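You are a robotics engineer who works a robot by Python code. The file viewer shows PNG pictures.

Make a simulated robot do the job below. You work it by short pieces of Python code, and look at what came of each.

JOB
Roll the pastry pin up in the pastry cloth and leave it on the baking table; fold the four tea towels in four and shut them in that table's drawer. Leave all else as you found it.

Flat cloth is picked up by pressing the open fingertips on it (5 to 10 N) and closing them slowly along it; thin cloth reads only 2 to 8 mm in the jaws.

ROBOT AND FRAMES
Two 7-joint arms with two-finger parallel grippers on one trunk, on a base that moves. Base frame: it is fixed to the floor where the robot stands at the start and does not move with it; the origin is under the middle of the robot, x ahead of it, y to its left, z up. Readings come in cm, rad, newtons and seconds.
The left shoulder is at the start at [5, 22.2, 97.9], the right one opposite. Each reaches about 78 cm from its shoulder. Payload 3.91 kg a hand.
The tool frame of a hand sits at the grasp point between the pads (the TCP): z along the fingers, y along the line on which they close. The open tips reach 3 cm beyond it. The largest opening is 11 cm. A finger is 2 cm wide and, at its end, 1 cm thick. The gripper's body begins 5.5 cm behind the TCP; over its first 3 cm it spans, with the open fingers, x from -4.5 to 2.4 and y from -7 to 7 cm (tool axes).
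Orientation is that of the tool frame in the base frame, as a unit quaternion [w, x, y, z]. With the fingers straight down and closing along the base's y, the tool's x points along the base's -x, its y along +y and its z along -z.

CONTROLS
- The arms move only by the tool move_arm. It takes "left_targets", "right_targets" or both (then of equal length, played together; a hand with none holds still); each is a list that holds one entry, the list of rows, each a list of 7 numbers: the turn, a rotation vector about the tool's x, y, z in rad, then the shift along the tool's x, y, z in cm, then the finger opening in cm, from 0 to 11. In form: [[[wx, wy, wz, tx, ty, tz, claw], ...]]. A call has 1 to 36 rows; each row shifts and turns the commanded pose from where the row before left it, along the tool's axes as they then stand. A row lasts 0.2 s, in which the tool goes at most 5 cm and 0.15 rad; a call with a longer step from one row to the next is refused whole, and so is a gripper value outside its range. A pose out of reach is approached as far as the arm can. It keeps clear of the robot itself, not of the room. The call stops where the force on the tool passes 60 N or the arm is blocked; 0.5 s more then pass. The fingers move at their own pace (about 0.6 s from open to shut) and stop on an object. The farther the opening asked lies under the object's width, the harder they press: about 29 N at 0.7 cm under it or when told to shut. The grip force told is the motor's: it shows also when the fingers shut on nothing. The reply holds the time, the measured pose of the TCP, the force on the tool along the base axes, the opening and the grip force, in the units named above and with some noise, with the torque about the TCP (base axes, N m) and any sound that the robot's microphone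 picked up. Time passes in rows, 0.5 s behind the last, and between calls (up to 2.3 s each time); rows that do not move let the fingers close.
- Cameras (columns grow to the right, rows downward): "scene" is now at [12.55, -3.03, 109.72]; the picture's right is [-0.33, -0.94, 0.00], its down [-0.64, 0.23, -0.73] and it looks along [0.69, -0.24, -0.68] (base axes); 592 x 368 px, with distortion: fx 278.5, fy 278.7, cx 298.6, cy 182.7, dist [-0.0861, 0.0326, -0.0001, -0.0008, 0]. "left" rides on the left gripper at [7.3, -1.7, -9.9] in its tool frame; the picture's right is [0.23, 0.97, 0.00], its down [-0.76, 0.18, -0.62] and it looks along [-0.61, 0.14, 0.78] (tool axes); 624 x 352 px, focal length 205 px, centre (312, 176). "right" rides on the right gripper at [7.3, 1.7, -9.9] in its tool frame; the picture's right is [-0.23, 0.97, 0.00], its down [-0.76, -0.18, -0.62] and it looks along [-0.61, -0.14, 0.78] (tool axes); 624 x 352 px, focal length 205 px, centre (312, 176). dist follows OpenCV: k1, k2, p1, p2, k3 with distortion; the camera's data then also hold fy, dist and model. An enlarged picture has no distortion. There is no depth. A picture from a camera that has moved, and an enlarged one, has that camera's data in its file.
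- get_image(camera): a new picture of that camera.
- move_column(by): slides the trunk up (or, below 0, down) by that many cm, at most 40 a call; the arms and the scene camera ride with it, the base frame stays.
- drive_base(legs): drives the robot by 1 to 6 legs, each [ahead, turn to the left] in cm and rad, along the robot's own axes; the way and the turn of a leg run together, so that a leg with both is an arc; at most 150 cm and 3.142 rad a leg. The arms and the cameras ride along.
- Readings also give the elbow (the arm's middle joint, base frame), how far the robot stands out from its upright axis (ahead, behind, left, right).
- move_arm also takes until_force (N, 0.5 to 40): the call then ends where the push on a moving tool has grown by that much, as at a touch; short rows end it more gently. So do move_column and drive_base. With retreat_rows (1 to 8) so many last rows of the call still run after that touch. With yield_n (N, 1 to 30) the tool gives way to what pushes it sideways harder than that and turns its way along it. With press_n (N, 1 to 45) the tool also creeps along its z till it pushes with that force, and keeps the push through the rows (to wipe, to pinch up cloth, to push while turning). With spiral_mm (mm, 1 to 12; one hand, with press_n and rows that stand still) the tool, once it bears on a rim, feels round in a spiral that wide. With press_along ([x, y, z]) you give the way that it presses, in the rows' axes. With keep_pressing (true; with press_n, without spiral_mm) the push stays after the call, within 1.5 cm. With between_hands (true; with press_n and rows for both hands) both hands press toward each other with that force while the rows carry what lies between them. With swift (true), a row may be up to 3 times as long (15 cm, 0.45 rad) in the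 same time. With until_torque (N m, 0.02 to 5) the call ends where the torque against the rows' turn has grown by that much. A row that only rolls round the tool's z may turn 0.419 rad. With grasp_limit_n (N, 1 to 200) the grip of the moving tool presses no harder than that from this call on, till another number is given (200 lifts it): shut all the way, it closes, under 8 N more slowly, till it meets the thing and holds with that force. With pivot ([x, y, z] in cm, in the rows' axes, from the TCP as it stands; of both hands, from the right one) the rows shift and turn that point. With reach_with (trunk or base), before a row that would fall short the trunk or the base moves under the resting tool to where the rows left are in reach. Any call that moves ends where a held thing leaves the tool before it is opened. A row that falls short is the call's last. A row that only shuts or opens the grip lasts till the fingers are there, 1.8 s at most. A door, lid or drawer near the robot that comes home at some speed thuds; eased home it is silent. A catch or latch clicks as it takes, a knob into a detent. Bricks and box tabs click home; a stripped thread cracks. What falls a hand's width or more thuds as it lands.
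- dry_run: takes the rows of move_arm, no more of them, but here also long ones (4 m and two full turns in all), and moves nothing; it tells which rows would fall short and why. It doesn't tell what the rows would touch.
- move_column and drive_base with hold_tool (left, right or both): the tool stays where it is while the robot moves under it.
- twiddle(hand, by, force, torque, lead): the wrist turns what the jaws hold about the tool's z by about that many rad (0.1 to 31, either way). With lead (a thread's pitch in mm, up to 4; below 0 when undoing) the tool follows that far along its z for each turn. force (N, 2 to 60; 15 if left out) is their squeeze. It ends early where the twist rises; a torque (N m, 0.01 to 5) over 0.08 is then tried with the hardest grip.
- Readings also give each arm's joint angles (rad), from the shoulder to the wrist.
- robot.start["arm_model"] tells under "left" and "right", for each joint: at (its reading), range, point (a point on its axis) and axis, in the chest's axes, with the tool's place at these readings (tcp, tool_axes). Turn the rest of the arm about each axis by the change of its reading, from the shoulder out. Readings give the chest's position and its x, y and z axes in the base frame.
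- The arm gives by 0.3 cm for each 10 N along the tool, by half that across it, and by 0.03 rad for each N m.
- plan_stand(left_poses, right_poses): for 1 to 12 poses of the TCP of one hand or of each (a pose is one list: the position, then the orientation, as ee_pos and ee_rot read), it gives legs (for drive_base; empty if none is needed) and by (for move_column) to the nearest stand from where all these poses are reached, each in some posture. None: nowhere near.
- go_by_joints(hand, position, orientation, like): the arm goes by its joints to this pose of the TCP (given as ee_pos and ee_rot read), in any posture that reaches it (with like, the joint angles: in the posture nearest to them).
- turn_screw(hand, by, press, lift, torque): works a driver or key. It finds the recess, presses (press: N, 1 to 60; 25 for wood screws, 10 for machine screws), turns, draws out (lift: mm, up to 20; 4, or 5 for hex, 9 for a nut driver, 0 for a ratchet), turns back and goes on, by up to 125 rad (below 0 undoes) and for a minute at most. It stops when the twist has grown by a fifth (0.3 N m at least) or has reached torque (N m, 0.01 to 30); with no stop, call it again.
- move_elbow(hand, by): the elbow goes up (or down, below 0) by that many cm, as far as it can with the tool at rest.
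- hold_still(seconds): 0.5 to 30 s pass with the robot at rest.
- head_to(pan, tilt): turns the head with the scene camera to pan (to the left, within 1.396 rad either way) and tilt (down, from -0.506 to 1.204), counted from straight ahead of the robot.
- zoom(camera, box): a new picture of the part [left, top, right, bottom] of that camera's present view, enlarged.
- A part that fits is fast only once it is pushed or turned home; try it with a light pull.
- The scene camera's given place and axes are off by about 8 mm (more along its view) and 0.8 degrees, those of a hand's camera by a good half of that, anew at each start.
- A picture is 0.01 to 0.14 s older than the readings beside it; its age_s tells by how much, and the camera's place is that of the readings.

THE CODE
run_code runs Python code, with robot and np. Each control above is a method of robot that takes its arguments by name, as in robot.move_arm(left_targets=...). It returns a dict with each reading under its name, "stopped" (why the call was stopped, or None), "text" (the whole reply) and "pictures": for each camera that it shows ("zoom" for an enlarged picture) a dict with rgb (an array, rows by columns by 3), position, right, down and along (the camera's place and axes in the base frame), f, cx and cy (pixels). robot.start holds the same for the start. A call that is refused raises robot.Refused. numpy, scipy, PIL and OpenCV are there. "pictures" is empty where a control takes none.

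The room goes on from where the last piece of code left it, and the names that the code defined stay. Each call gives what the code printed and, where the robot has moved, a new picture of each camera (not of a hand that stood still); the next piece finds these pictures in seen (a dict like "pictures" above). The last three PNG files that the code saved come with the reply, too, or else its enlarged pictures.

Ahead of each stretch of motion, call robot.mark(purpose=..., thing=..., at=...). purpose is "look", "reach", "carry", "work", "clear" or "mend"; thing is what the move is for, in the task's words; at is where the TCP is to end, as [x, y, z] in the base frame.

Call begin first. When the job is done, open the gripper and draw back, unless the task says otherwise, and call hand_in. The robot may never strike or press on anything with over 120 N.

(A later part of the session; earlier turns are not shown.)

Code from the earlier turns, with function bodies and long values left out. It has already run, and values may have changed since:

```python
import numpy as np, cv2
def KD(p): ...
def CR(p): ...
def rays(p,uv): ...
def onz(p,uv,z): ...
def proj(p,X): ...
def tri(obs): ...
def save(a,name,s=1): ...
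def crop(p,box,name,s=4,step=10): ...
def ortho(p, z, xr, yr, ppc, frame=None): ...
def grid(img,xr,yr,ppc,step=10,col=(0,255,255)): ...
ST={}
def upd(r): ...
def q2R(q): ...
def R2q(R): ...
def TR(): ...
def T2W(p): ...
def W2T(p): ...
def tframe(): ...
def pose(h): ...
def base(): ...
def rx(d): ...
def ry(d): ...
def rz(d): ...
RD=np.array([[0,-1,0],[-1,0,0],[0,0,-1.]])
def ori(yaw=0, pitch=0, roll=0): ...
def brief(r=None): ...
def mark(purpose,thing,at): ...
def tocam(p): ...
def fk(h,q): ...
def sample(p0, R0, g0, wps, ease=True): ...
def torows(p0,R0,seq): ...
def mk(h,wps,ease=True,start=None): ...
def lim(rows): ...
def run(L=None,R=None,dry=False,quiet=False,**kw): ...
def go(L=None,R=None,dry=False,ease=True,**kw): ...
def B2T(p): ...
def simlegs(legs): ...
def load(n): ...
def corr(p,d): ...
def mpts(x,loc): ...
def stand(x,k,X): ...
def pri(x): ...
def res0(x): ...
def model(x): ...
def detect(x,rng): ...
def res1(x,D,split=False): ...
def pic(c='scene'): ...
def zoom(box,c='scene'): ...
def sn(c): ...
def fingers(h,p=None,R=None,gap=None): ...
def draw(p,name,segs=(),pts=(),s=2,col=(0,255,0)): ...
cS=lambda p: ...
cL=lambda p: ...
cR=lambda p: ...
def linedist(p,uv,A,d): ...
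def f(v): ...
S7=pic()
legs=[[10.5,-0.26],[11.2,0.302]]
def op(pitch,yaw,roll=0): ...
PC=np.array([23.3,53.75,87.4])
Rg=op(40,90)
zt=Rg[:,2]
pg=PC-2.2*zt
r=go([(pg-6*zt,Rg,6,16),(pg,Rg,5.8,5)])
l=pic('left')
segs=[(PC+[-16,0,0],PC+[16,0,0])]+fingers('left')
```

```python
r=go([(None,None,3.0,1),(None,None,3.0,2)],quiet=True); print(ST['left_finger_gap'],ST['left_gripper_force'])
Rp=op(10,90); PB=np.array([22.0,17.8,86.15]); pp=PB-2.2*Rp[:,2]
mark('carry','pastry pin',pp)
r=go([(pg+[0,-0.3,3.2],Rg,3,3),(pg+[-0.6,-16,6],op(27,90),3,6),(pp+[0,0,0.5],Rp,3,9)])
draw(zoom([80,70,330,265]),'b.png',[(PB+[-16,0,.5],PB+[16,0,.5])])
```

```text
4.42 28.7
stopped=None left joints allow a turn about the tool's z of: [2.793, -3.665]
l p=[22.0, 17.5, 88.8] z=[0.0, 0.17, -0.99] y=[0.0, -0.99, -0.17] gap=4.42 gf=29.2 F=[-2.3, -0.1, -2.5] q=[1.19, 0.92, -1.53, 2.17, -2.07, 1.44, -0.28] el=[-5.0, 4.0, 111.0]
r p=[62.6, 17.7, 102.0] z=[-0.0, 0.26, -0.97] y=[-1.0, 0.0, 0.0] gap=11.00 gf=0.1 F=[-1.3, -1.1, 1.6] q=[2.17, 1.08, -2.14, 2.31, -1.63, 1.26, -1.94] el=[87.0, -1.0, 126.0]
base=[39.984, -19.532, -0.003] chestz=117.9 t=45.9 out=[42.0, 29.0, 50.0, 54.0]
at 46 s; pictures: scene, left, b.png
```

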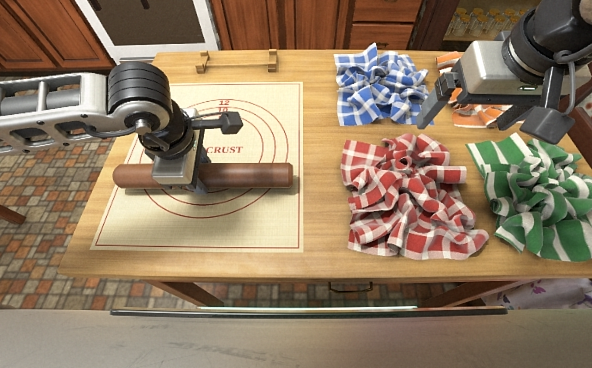

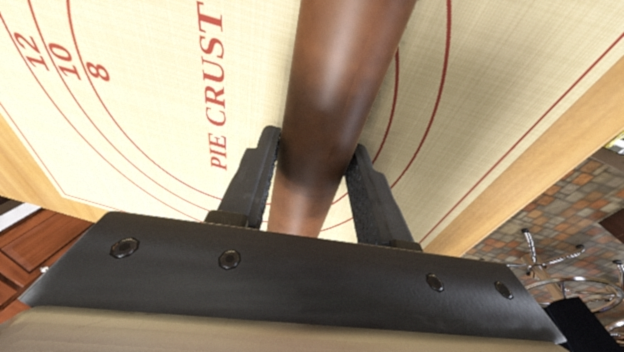

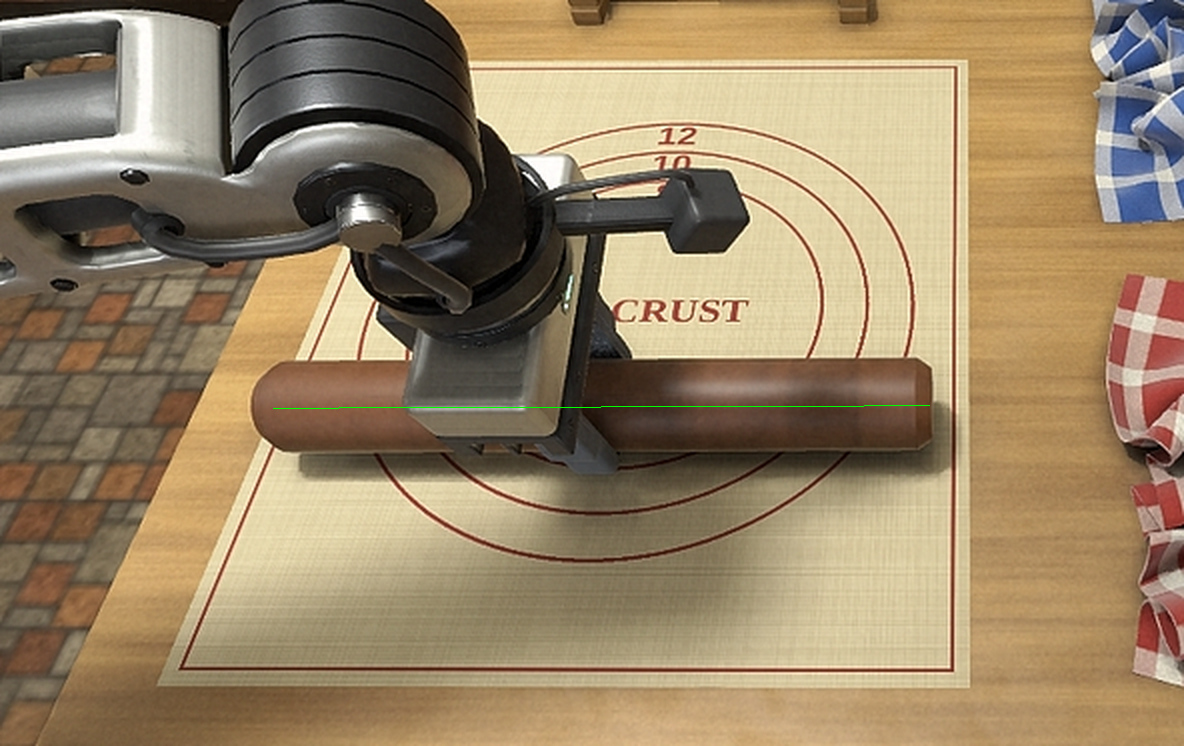

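```python
r=go([(pp+[0,0,0.0],Rp,3,2),(None,None,3,1),(None,None,4.8,2),(None,None,6.5,2)])
mark('clear','pastry pin',pp+[0,0,5.5])
r=upd(robot.move_column(by=5.5)); brief(r)
Z=zoom([90,70,330,255]); draw(Z,'b.png',[(PB+[-16,0,0],PB+[16,0,0])])
```

```text
stopped=None left joints allow a turn about the tool's z of: [2.793, -3.84]
l p=[22.0, 17.4, 88.4] z=[0.0, 0.18, -0.98] y=[0.0, -0.98, -0.18] gap=6.47 gf=0.1 F=[-1.0, -1.1, 1.1] q=[1.18, 0.92, -1.54, 2.18, -2.1, 1.43, -0.28] el=[-5.0, 4.0, 110.0]
r p=[62.6, 17.7, 102.0] z=[-0.0, 0.26, -0.97] y=[-1.0, 0.0, 0.0] gap=11.00 gf=0.0 F=[-1.3, -1.1, 1.6] q=[2.17, 1.08, -2.14, 2.31, -1.63, 1.26, -1.94] el=[87.0, -1.0, 126.0]
base=[39.984, -19.532, -0.003] chestz=117.9 t=47.5 out=[42.0, 29.0, 50.0, 54.0]
stopped=None 
l p=[22.0, 17.4, 93.8] z=[0.0, 0.18, -0.98] y=[0.0, -0.98, -0.18] gap=6.47 gf=0.1 F=[-1.8, -0.7, 0.0] q=[1.2, 0.92, -1.56, 2.18, -2.1, 1.42, -0.27] el=[-5.0, 4.0, 116.0]
r p=[62.5, 17.7, 107.5] z=[-0.0, 0.25, -0.97] y=[-1.0, 0.0, 0.0] gap=11.00 gf=0.1 F=[0.3, -2.0, -0.4] q=[2.17, 1.08, -2.14, 2.31, -1.63, 1.26, -1.94] el=[87.0, -1.0, 131.0]
base=[39.984, -19.532, -0.003] chestz=123.3 t=48.8 out=[42.0, 29.0, 50.0, 54.0]
at 49 s; pictures: scene, right, left, b.png
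```

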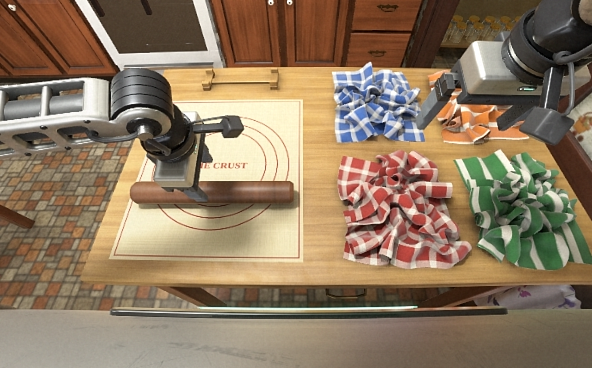

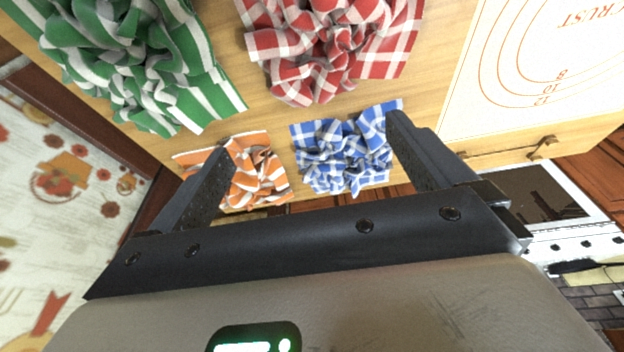

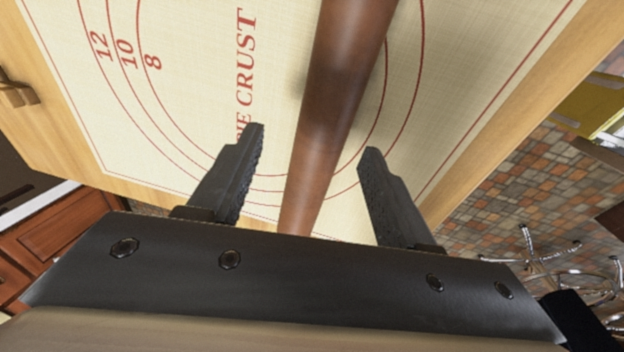

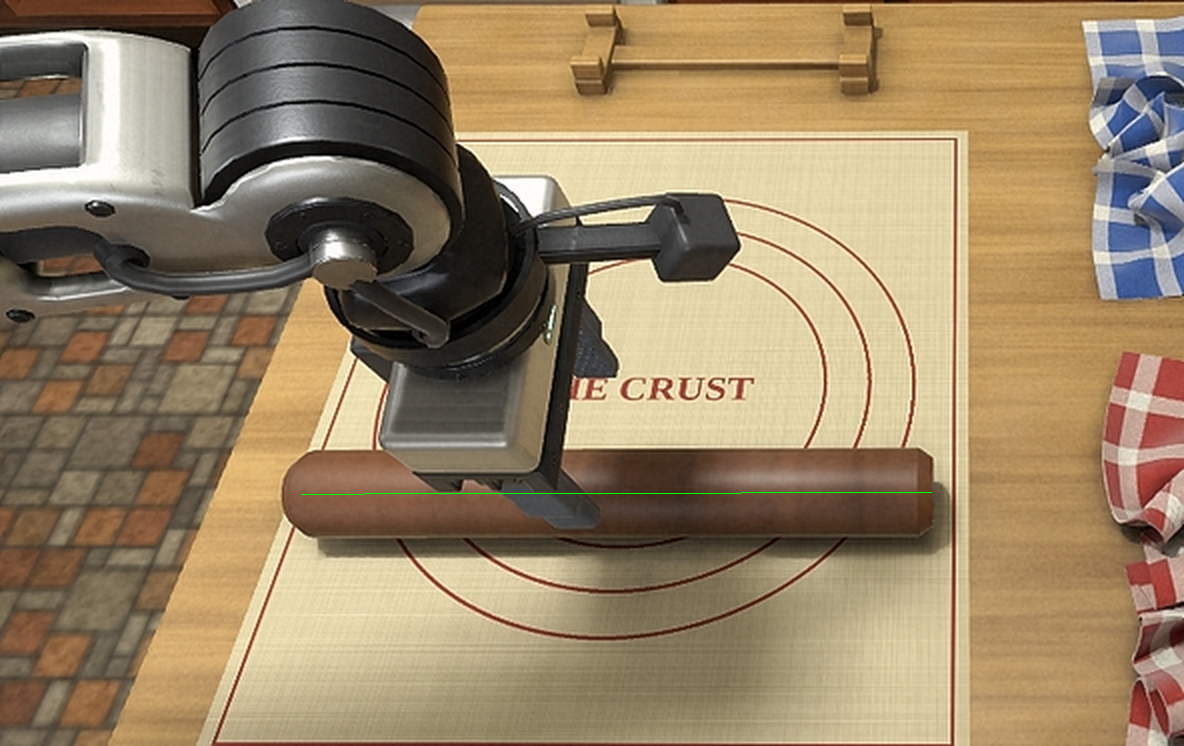

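```python
def tcp_for_corner(C,R):
    # TCP such that the lowest edge of the fingertips (middle between the jaws) stands at C
    sx=-np.sign(R[2,0]) if abs(R[2,0])>0.02 else 0
    return np.array(C,float)-R@np.array([sx*1.0,0,3.0])
def tcp_at(G,R,d=2.3): return np.array(G,float)-R[:,2]*d
Rn=op(12,0); ZC=83.97
pl=tcp_for_corner([6.95,5.7,ZC+0.25],Rn); pr=tcp_for_corner([36.8,5.65,ZC+0.25],Rn); print(pl,pr)
def flap(a):
    return [(tcp_at([a,9.2,90],op(4,0)),op(4,0),0,4),(tcp_at([a,15,92.5],op(-12,0)),op(-12,0),0,4),(tcp_at([a,20.5,90.3],op(-30,0)),op(-30,0),0,4)]
WL=[(pl+[3,3,5],op(12,25),3.6,9),(pl,Rn,3.6,5)]; WR=[(pr+[5,2,9],Rn,3.6,9),(pr,Rn,3.6,5)]
go(WL+flap(8.6),WR+flap(35.15),dry=True)
```

```text
[ 6.95        6.05441253 87.36235449] [36.8         6.00441253 87.36235449]
[(26, 1.99, 0.149), (26, 3.4, 0.094)]
every row is in reach
at 49 s; pictures: scene
```

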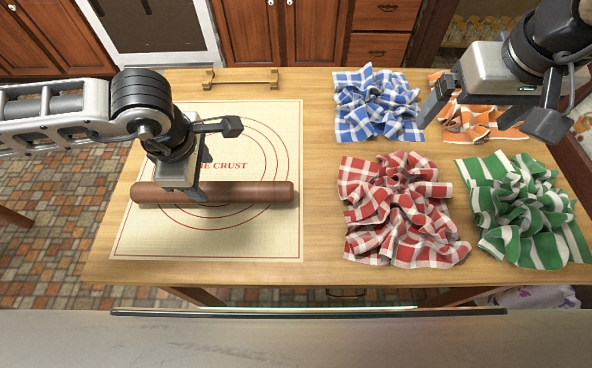

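```python
mark('reach','pastry cloth',pl)
r=go(WL,WR)
draw(pic('left'),'a.png',fingers('left')); draw(pic('right'),'b.png',fingers('right')); draw(zoom([80,160,330,300]),'c.png')
```

```text
stopped=None left joints allow a turn about the tool's z of: [0.873, -5.061] | right joints allow a turn about the tool's z of: [4.712, -2.269]
l p=[6.9, 6.0, 87.5] z=[-0.01, 0.2, -0.98] y=[-1.0, 0.0, 0.01] gap=3.56 gf=0.1 F=[-2.1, -1.5, 2.0] q=[1.02, 1.56, -1.83, 2.35, -2.43, 0.94, -2.05] el=[-12.0, -13.0, 122.0]
r p=[36.8, 6.0, 87.3] z=[0.0, 0.21, -0.98] y=[-1.0, -0.0, -0.0] gap=3.61 gf=0.0 F=[0.6, -1.2, 0.4] q=[1.51, -0.08, -2.17, 2.0, -2.09, 1.2, -0.88] el=[58.0, 15.0, 120.0]
base=[39.984, -19.532, -0.003] chestz=123.4 t=52.0 out=[40.0, 29.0, 58.0, 29.0]
at 52 s; pictures: scene, right, left, a.png, b.png, c.png
```

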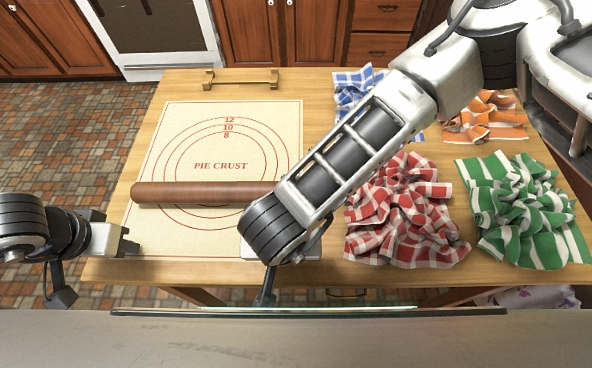

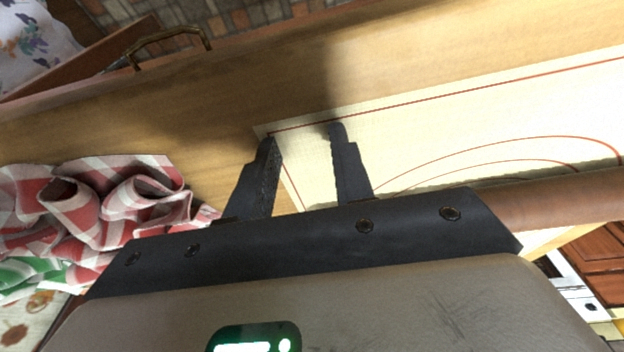

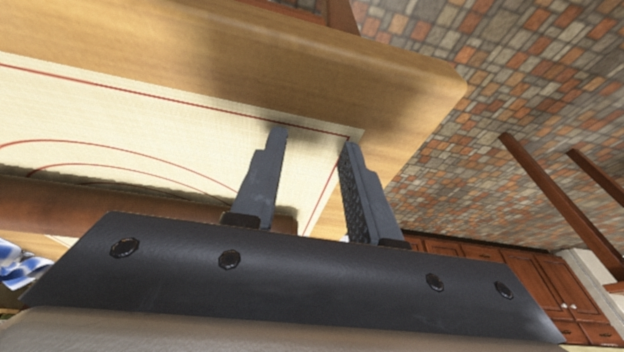

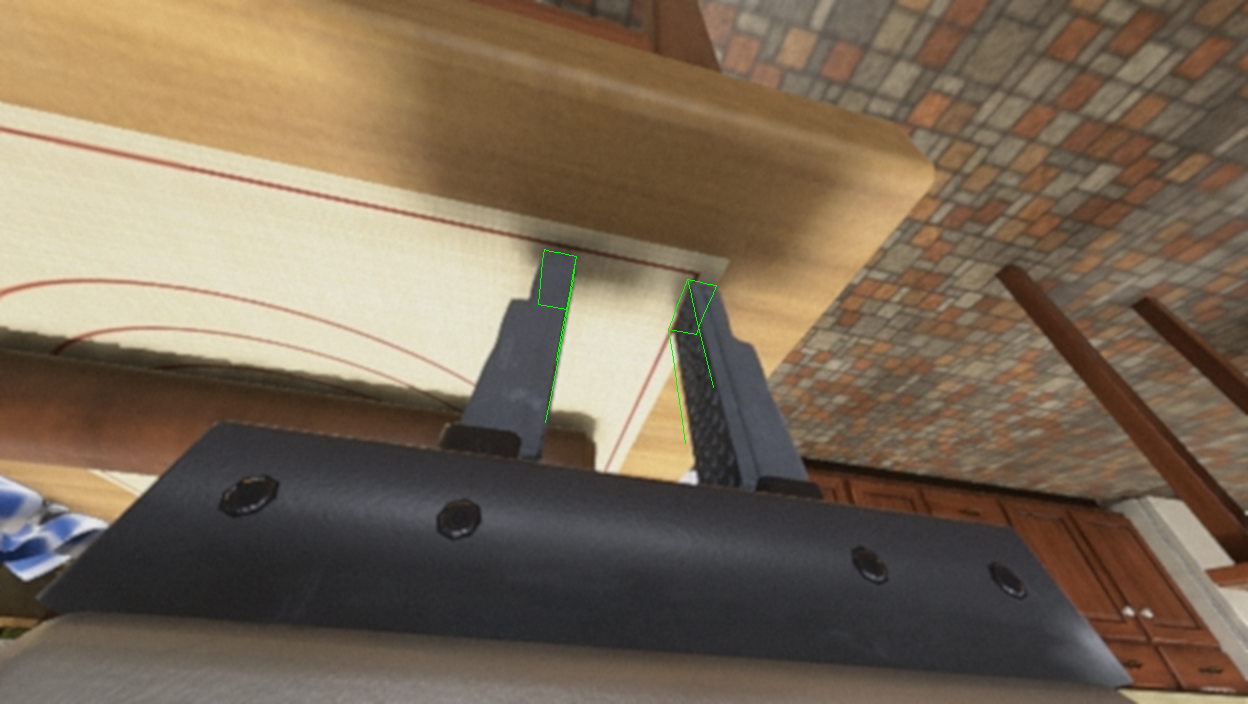

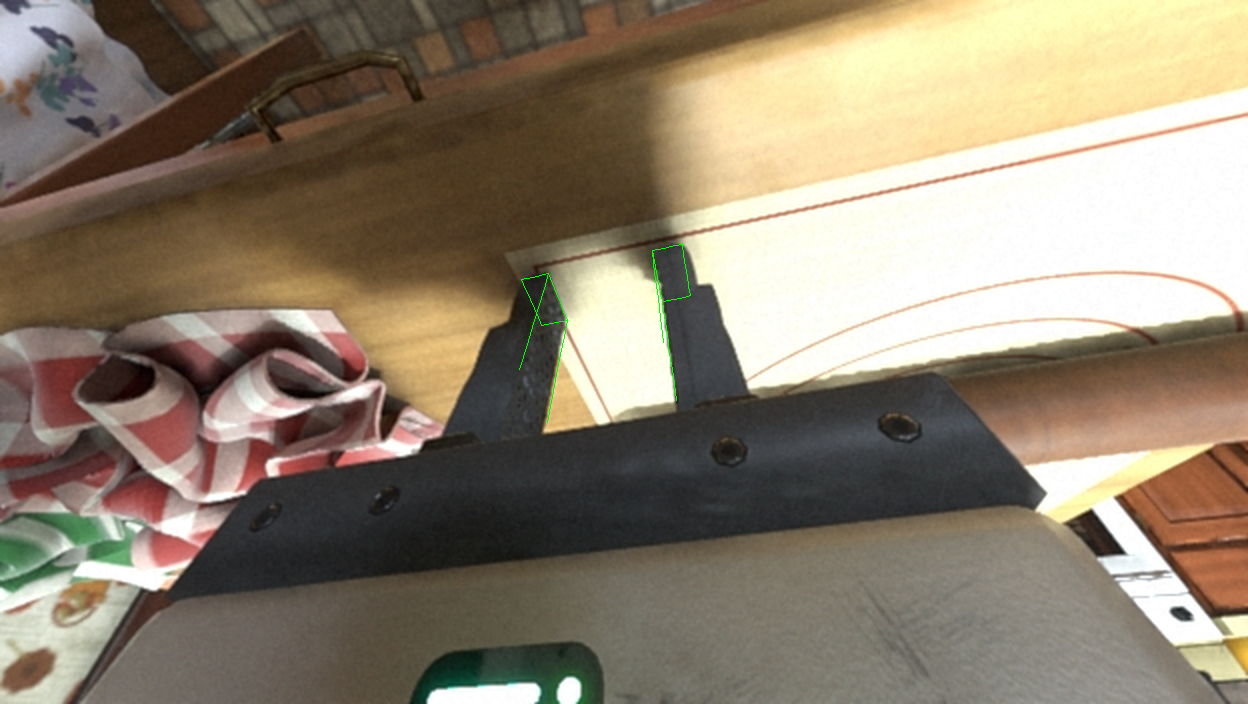

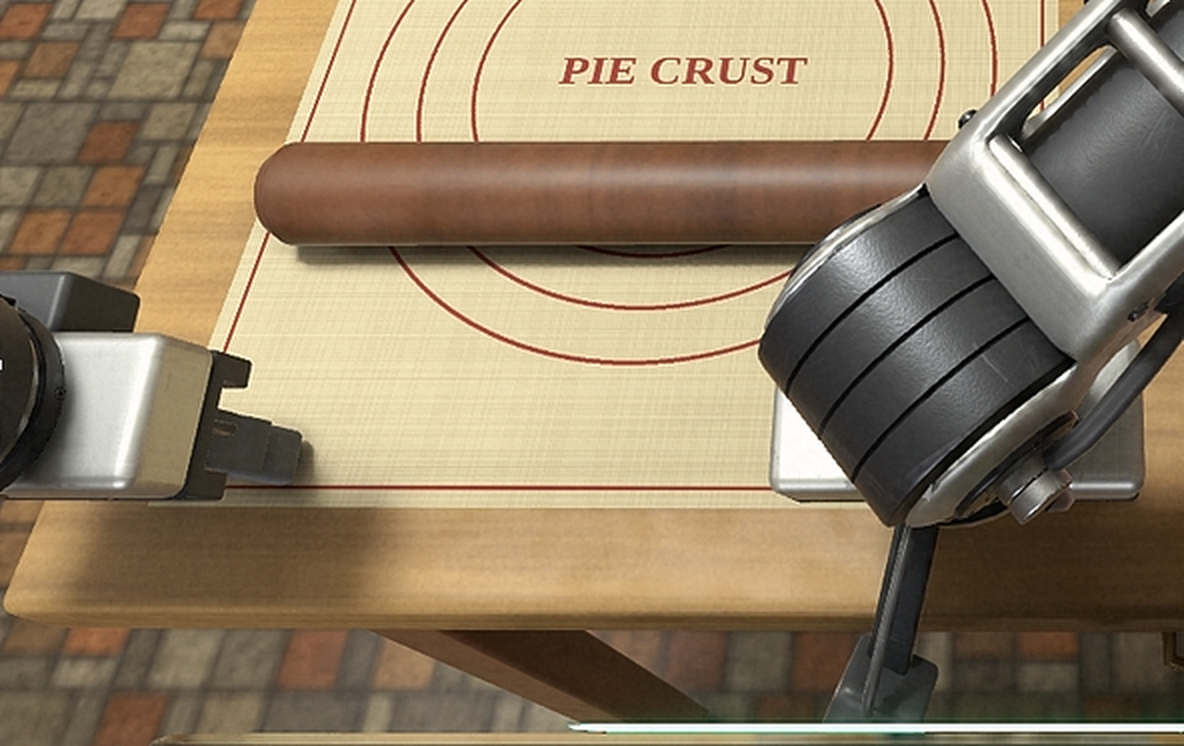

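```python
mark('work','pastry cloth',pl-[0,0,.3])
still=lambda g,n:[[0,0,0,0,0,0,g]]*n
r=run(still(3.6,4),still(3.6,4),press_n=7)
print(r['text'])
```

```text
stopped=None left joints allow a turn about the tool's z of: [0.873, -5.061] | right joints allow a turn about the tool's z of: [4.712, -2.269]
l p=[7.0, 6.1, 87.2] z=[-0.0, 0.21, -0.98] y=[-1.0, 0.0, 0.0] gap=3.56 gf=0.0 F=[-3.1, -1.0, 5.6] q=[1.02, 1.55, -1.83, 2.35, -2.44, 0.93, -2.04] el=[-12.0, -13.0, 122.0]
r p=[36.8, 6.1, 87.2] z=[0.0, 0.21, -0.98] y=[-1.0, -0.0, -0.0] gap=3.59 gf=0.1 F=[1.3, -1.0, 5.8] q=[1.51, -0.08, -2.17, 2.0, -2.09, 1.2, -0.88] el=[58.0, 15.0, 120.0]
base=[39.984, -19.532, -0.003] chestz=123.4 t=53.2 out=[40.0, 29.0, 58.0, 29.0]
time_s: 53.2
left_ee_pos: [47.2, -54.08, 87.25]
left_ee_rot: [0.085, -0.561, 0.822, 0.06]
left_contact_force: [-3.2, 0.2, 5.6]
left_mean force: [-2.8, 0.1, 2.75]
left_moment: [-0.06, -0.39, -0.1]
left_finger_gap: 3.56
left_gripper_force: 0.0
left_joint angles: [1.018, 1.55, -1.834, 2.346, -2.435, 0.93, -2.04]
left_elbow: [22.6, -64.5, 121.6]
right_ee_pos: [74.97, -64.9, 87.24]
right_ee_rot: [0.087, -0.562, 0.82, 0.058]
right_contact_force: [0.8, -1.4, 5.8]
right_mean force: [0.87, -1.77, 6.36]
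right_moment: [0.11, 0.12, 0.02]
right_finger_gap: 3.59
right_gripper_force: 0.1
right_joint angles: [1.506, -0.075, -2.175, 2.002, -2.094, 1.196, -0.878]
right_elbow: [98.1, -64.3, 120.3]
left joints allow a turn about the tool's z of: [0.873, -5.061]
right joints allow a turn about the tool's z of: [4.712, -2.269]
trunk travel left (down, up): [-47.6, 0.7]
robot x, y, heading: [68.65, -89.93, 1.196]
stands out: [40.0, 29.0, 58.0, 29.0]
chest position: [68.56, -89.78, 123.41]
chest axes: [[0.362, 0.9322, 0.0003], [-0.9322, 0.362, 0.0002], [0.0001, -0.0004, 1.0]]
head pan, tilt: [-0.002, 1.019]
at 53 s; pictures: scene
```

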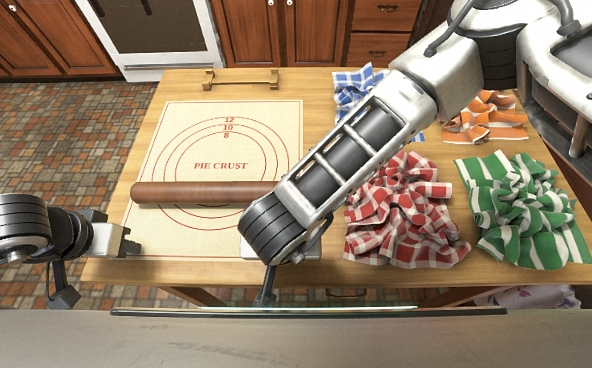

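```python
def pinch_rows(g0,shift_y,step=0.4,pre=1,post=2):
    gs=list(np.arange(g0-step,0.19,-step))+[0]
    n=len(gs)-1
    return still(g0,pre)+[[0,0,0,0,shift_y/n if i<n else 0,0,float(round(g,2))] for i,g in enumerate(gs)]+still(0,post)
r=run(pinch_rows(3.6,-1.6),pinch_rows(3.6,1.6),press_n=7)
draw(zoom([230,60,430,230],'left'),'a.png'); draw(zoom([190,60,390,230],'right'),'b.png'); draw(zoom([80,160,330,300]),'c.png')
```

```text
stopped=None left joints allow a turn about the tool's z of: [1.047, -4.887] | right joints allow a turn about the tool's z of: [4.712, -2.269]
l p=[8.5, 6.1, 87.2] z=[-0.01, 0.21, -0.98] y=[-1.0, -0.0, 0.01] gap=0.18 gf=18.0 F=[-3.5, -2.0, 7.6] q=[1.01, 1.5, -1.83, 2.37, -2.48, 0.98, -1.97] el=[-12.0, -11.0, 121.0]
r p=[35.3, 6.2, 87.2] z=[0.01, 0.21, -0.98] y=[-1.0, -0.0, -0.01] gap=0.18 gf=19.4 F=[4.1, -1.3, 7.1] q=[1.49, -0.12, -2.15, 1.95, -2.06, 1.2, -0.9] el=[57.0, 15.0, 120.0]
base=[39.984, -19.532, -0.003] chestz=123.4 t=55.8 out=[40.0, 29.0, 58.0, 29.0]
at 56 s; pictures: scene, right, left, a.png, b.png, c.png
```

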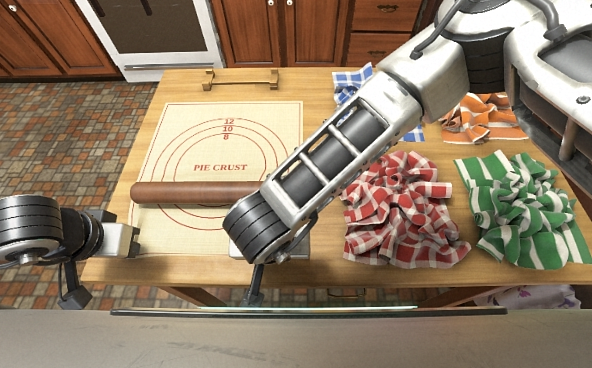

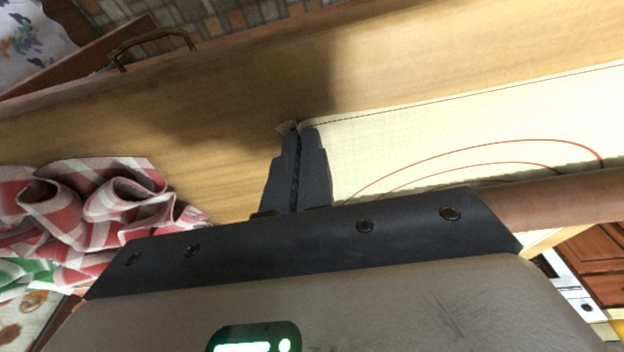

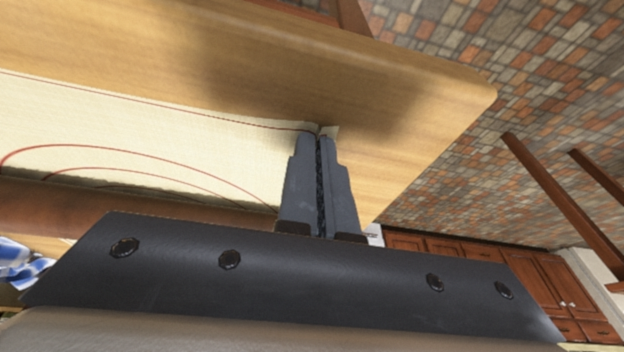

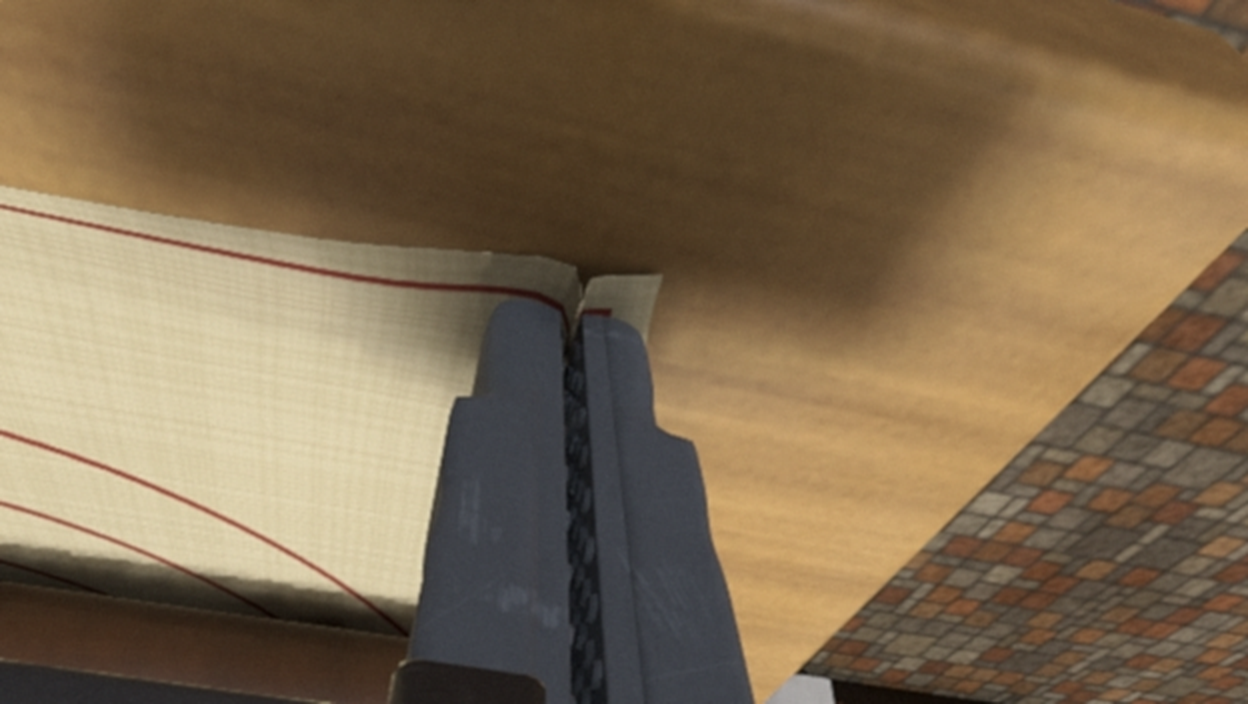

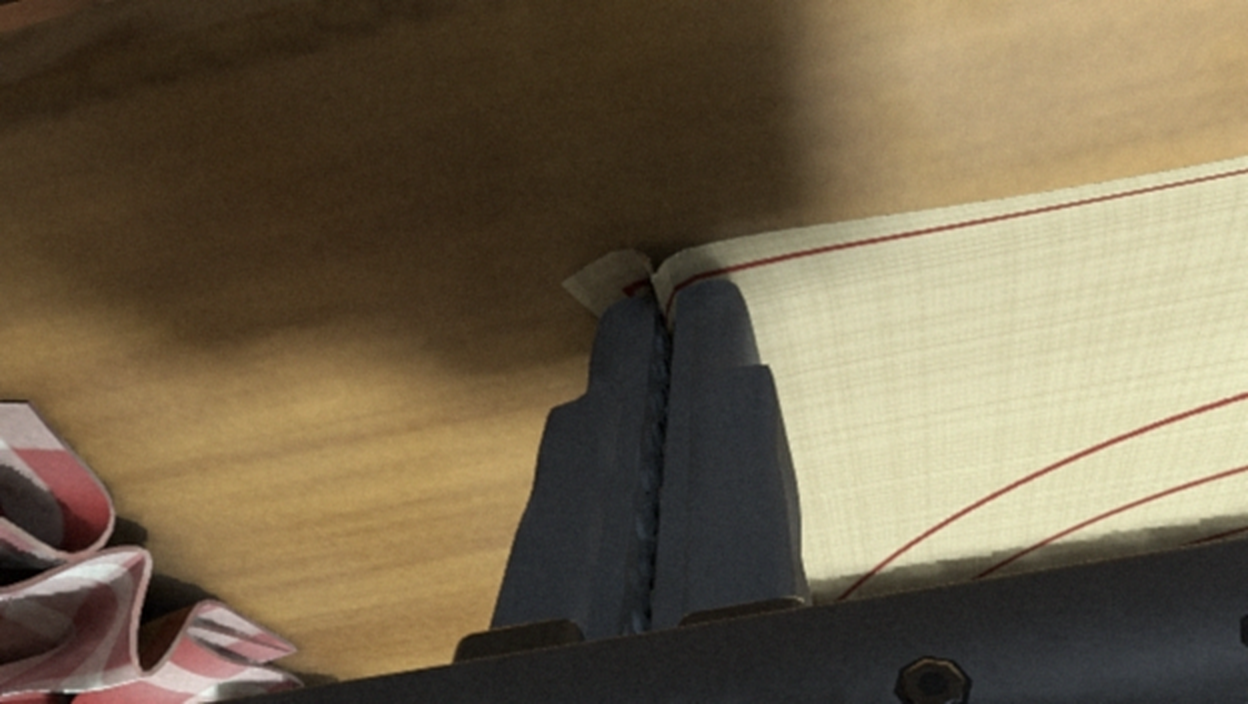

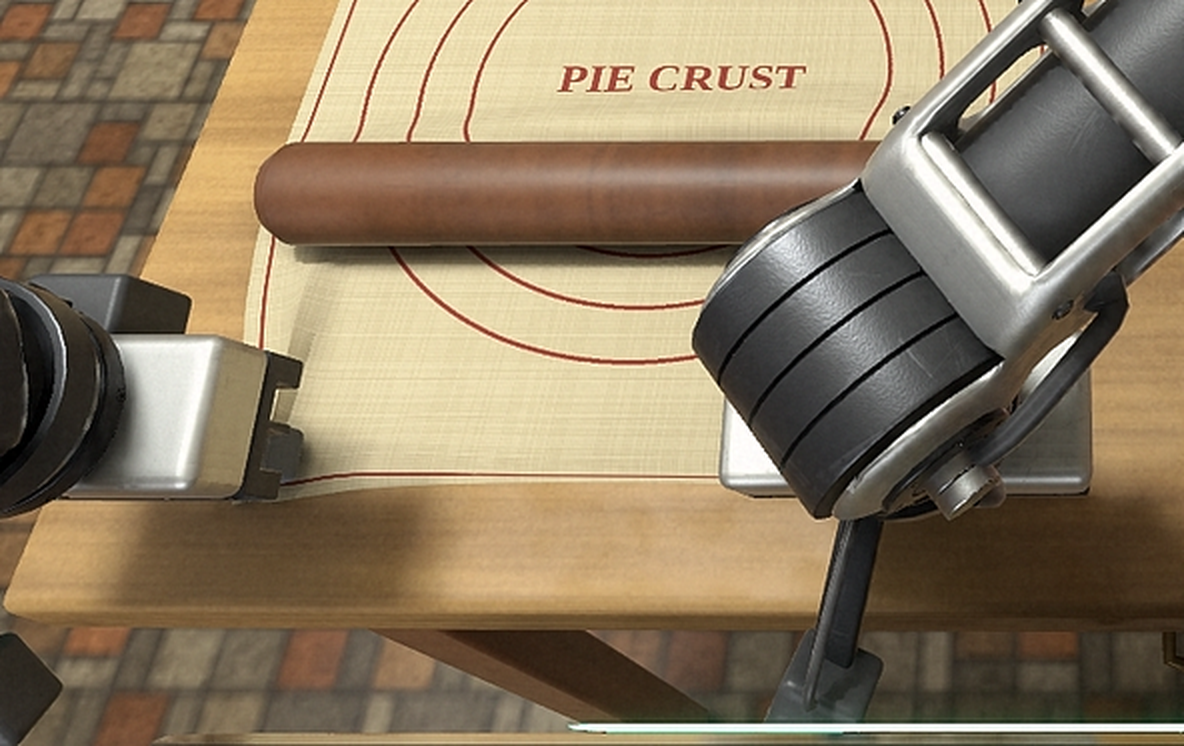

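```python
def fl(a,pts): return [(tcp_at([a,b,z],op(p,0)),op(p,0),0,n) for b,z,p,n in pts]
pts=[(7.6,88.5,8,4),(10.8,92,0,4),(15,93,-10,4)]
mark('work','pastry cloth',[8.4,15,95])
r=go(fl(8.45,pts),fl(35.35,pts))
draw(pic('left'),'a.png'); draw(pic('right'),'b.png'); draw(zoom([70,90,330,280]),'c.png')
```

```text
stopped=None left joints allow a turn about the tool's z of: [0.524, -5.411] | right joints allow a turn about the tool's z of: [5.236, -1.222]
l p=[8.5, 15.3, 95.1] z=[0.01, -0.18, -0.98] y=[-1.0, 0.0, -0.01] gap=0.18 gf=17.6 F=[-1.2, -2.6, 0.0] q=[1.28, 1.22, -1.56, 1.97, -1.64, 1.5, -2.4] el=[-10.0, -3.0, 120.0]
r p=[35.4, 15.3, 95.0] z=[-0.0, -0.17, -0.98] y=[-1.0, -0.0, 0.0] gap=0.18 gf=18.9 F=[0.3, -0.1, -0.9] q=[1.56, 0.09, -1.88, 1.62, -1.42, 1.27, -1.66] el=[63.0, 15.0, 122.0]
base=[39.984, -19.532, -0.003] chestz=123.4 t=58.7 out=[44.0, 29.0, 56.0, 29.0]
at 59 s; pictures: scene, right, left, a.png, b.png, c.png
```

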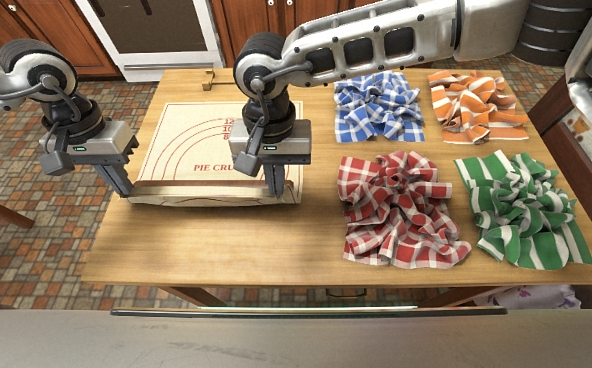

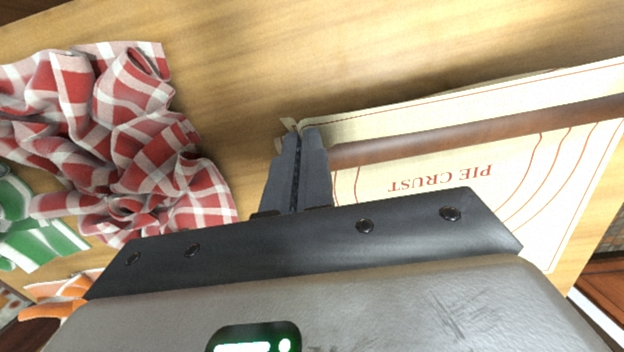

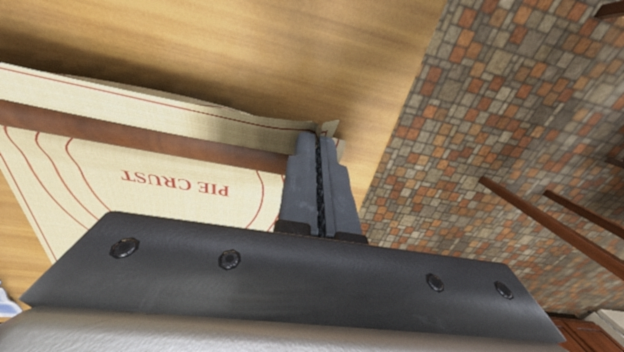

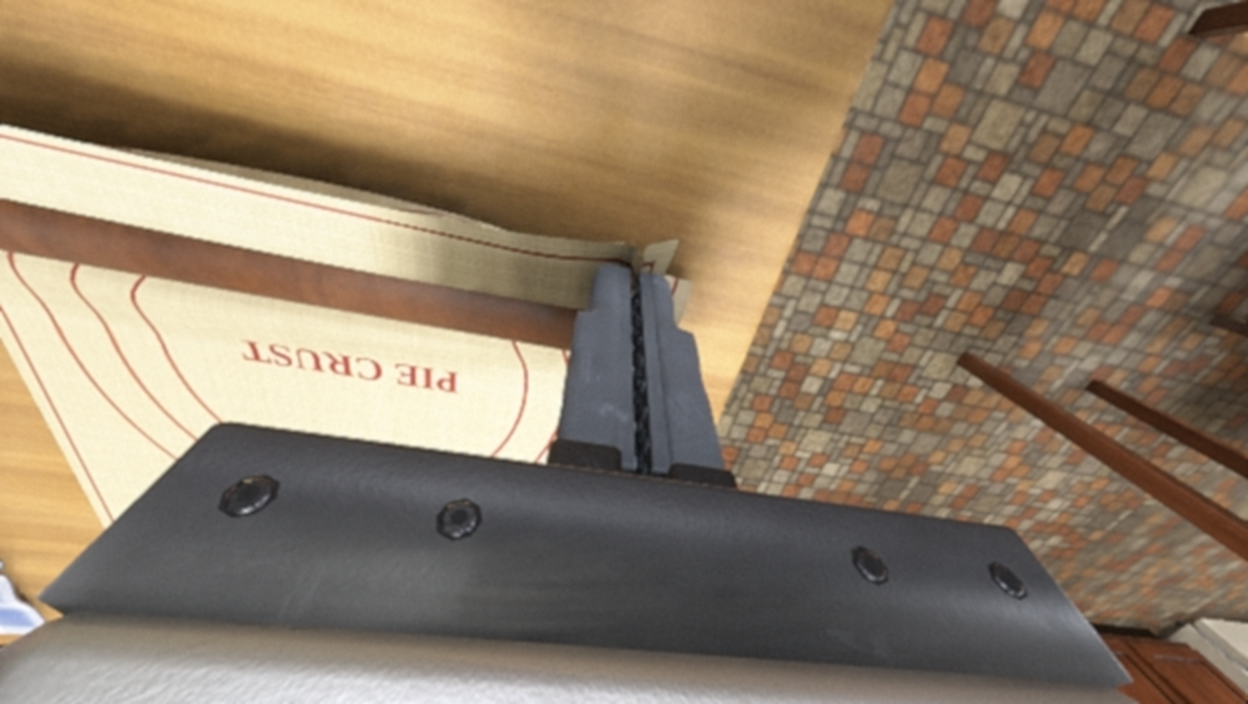

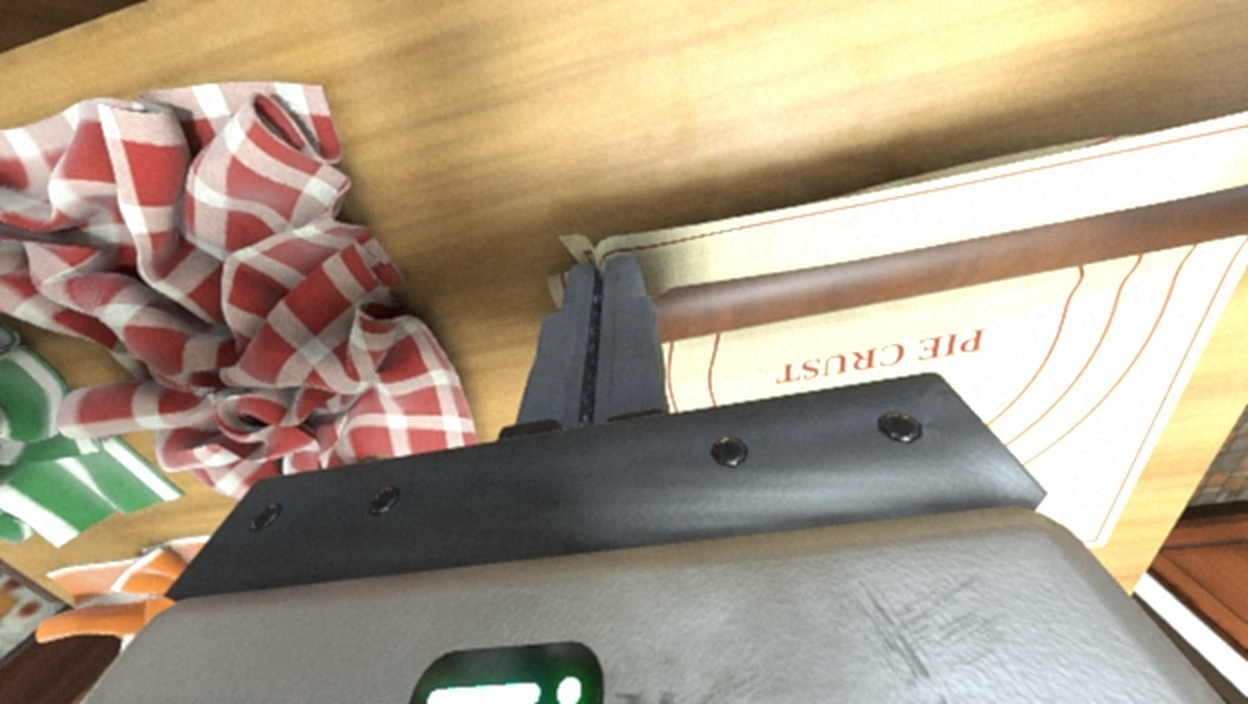

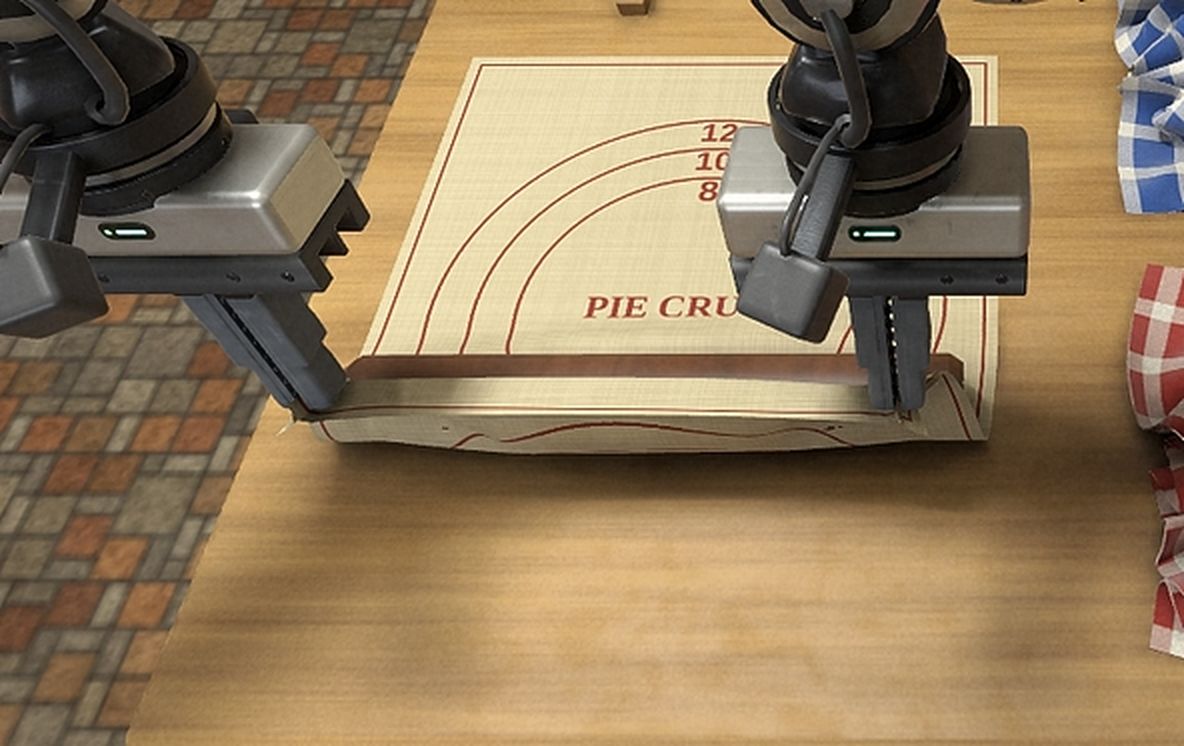

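```python
pts=[(18.8,92.2,-23,4),(21.0,90.2,-36,4)]
go(fl(8.45,pts),fl(35.35,pts),dry=True)
mark('work','pastry cloth',[8.4,22,92])
r=go(fl(8.45,pts),fl(35.35,pts))
draw(pic('left'),'a.png'); draw(pic('right'),'b.png'); draw(zoom([90,110,330,250]),'c.png')
```

```text
[(8, 1.3, 0.067), (8, 1.31, 0.067)]
every row is in reach
stopped=None left joints allow a turn about the tool's z of: [0.175, -5.76] | right joints allow a turn about the tool's z of: [5.411, -0.698]
l p=[8.5, 22.3, 92.0] z=[0.0, -0.59, -0.81] y=[-1.0, -0.0, 0.0] gap=0.18 gf=17.4 F=[-1.1, -1.6, 2.1] q=[1.29, 0.74, -1.64, 1.15, -1.4, 1.82, -2.72] el=[-1.0, 8.0, 117.0]
r p=[35.3, 22.3, 92.1] z=[-0.0, -0.58, -0.81] y=[-1.0, 0.0, 0.0] gap=0.18 gf=19.3 F=[-0.5, -2.1, -0.9] q=[1.33, -0.18, -1.8, 0.63, -1.11, 1.7, -2.34] el=[55.0, 14.0, 116.0]
base=[39.984, -19.532, -0.003] chestz=123.3 t=60.9 out=[59.0, 29.0, 47.0, 29.0]
at 61 s; pictures: scene, right, left, a.png, b.png, c.png
```

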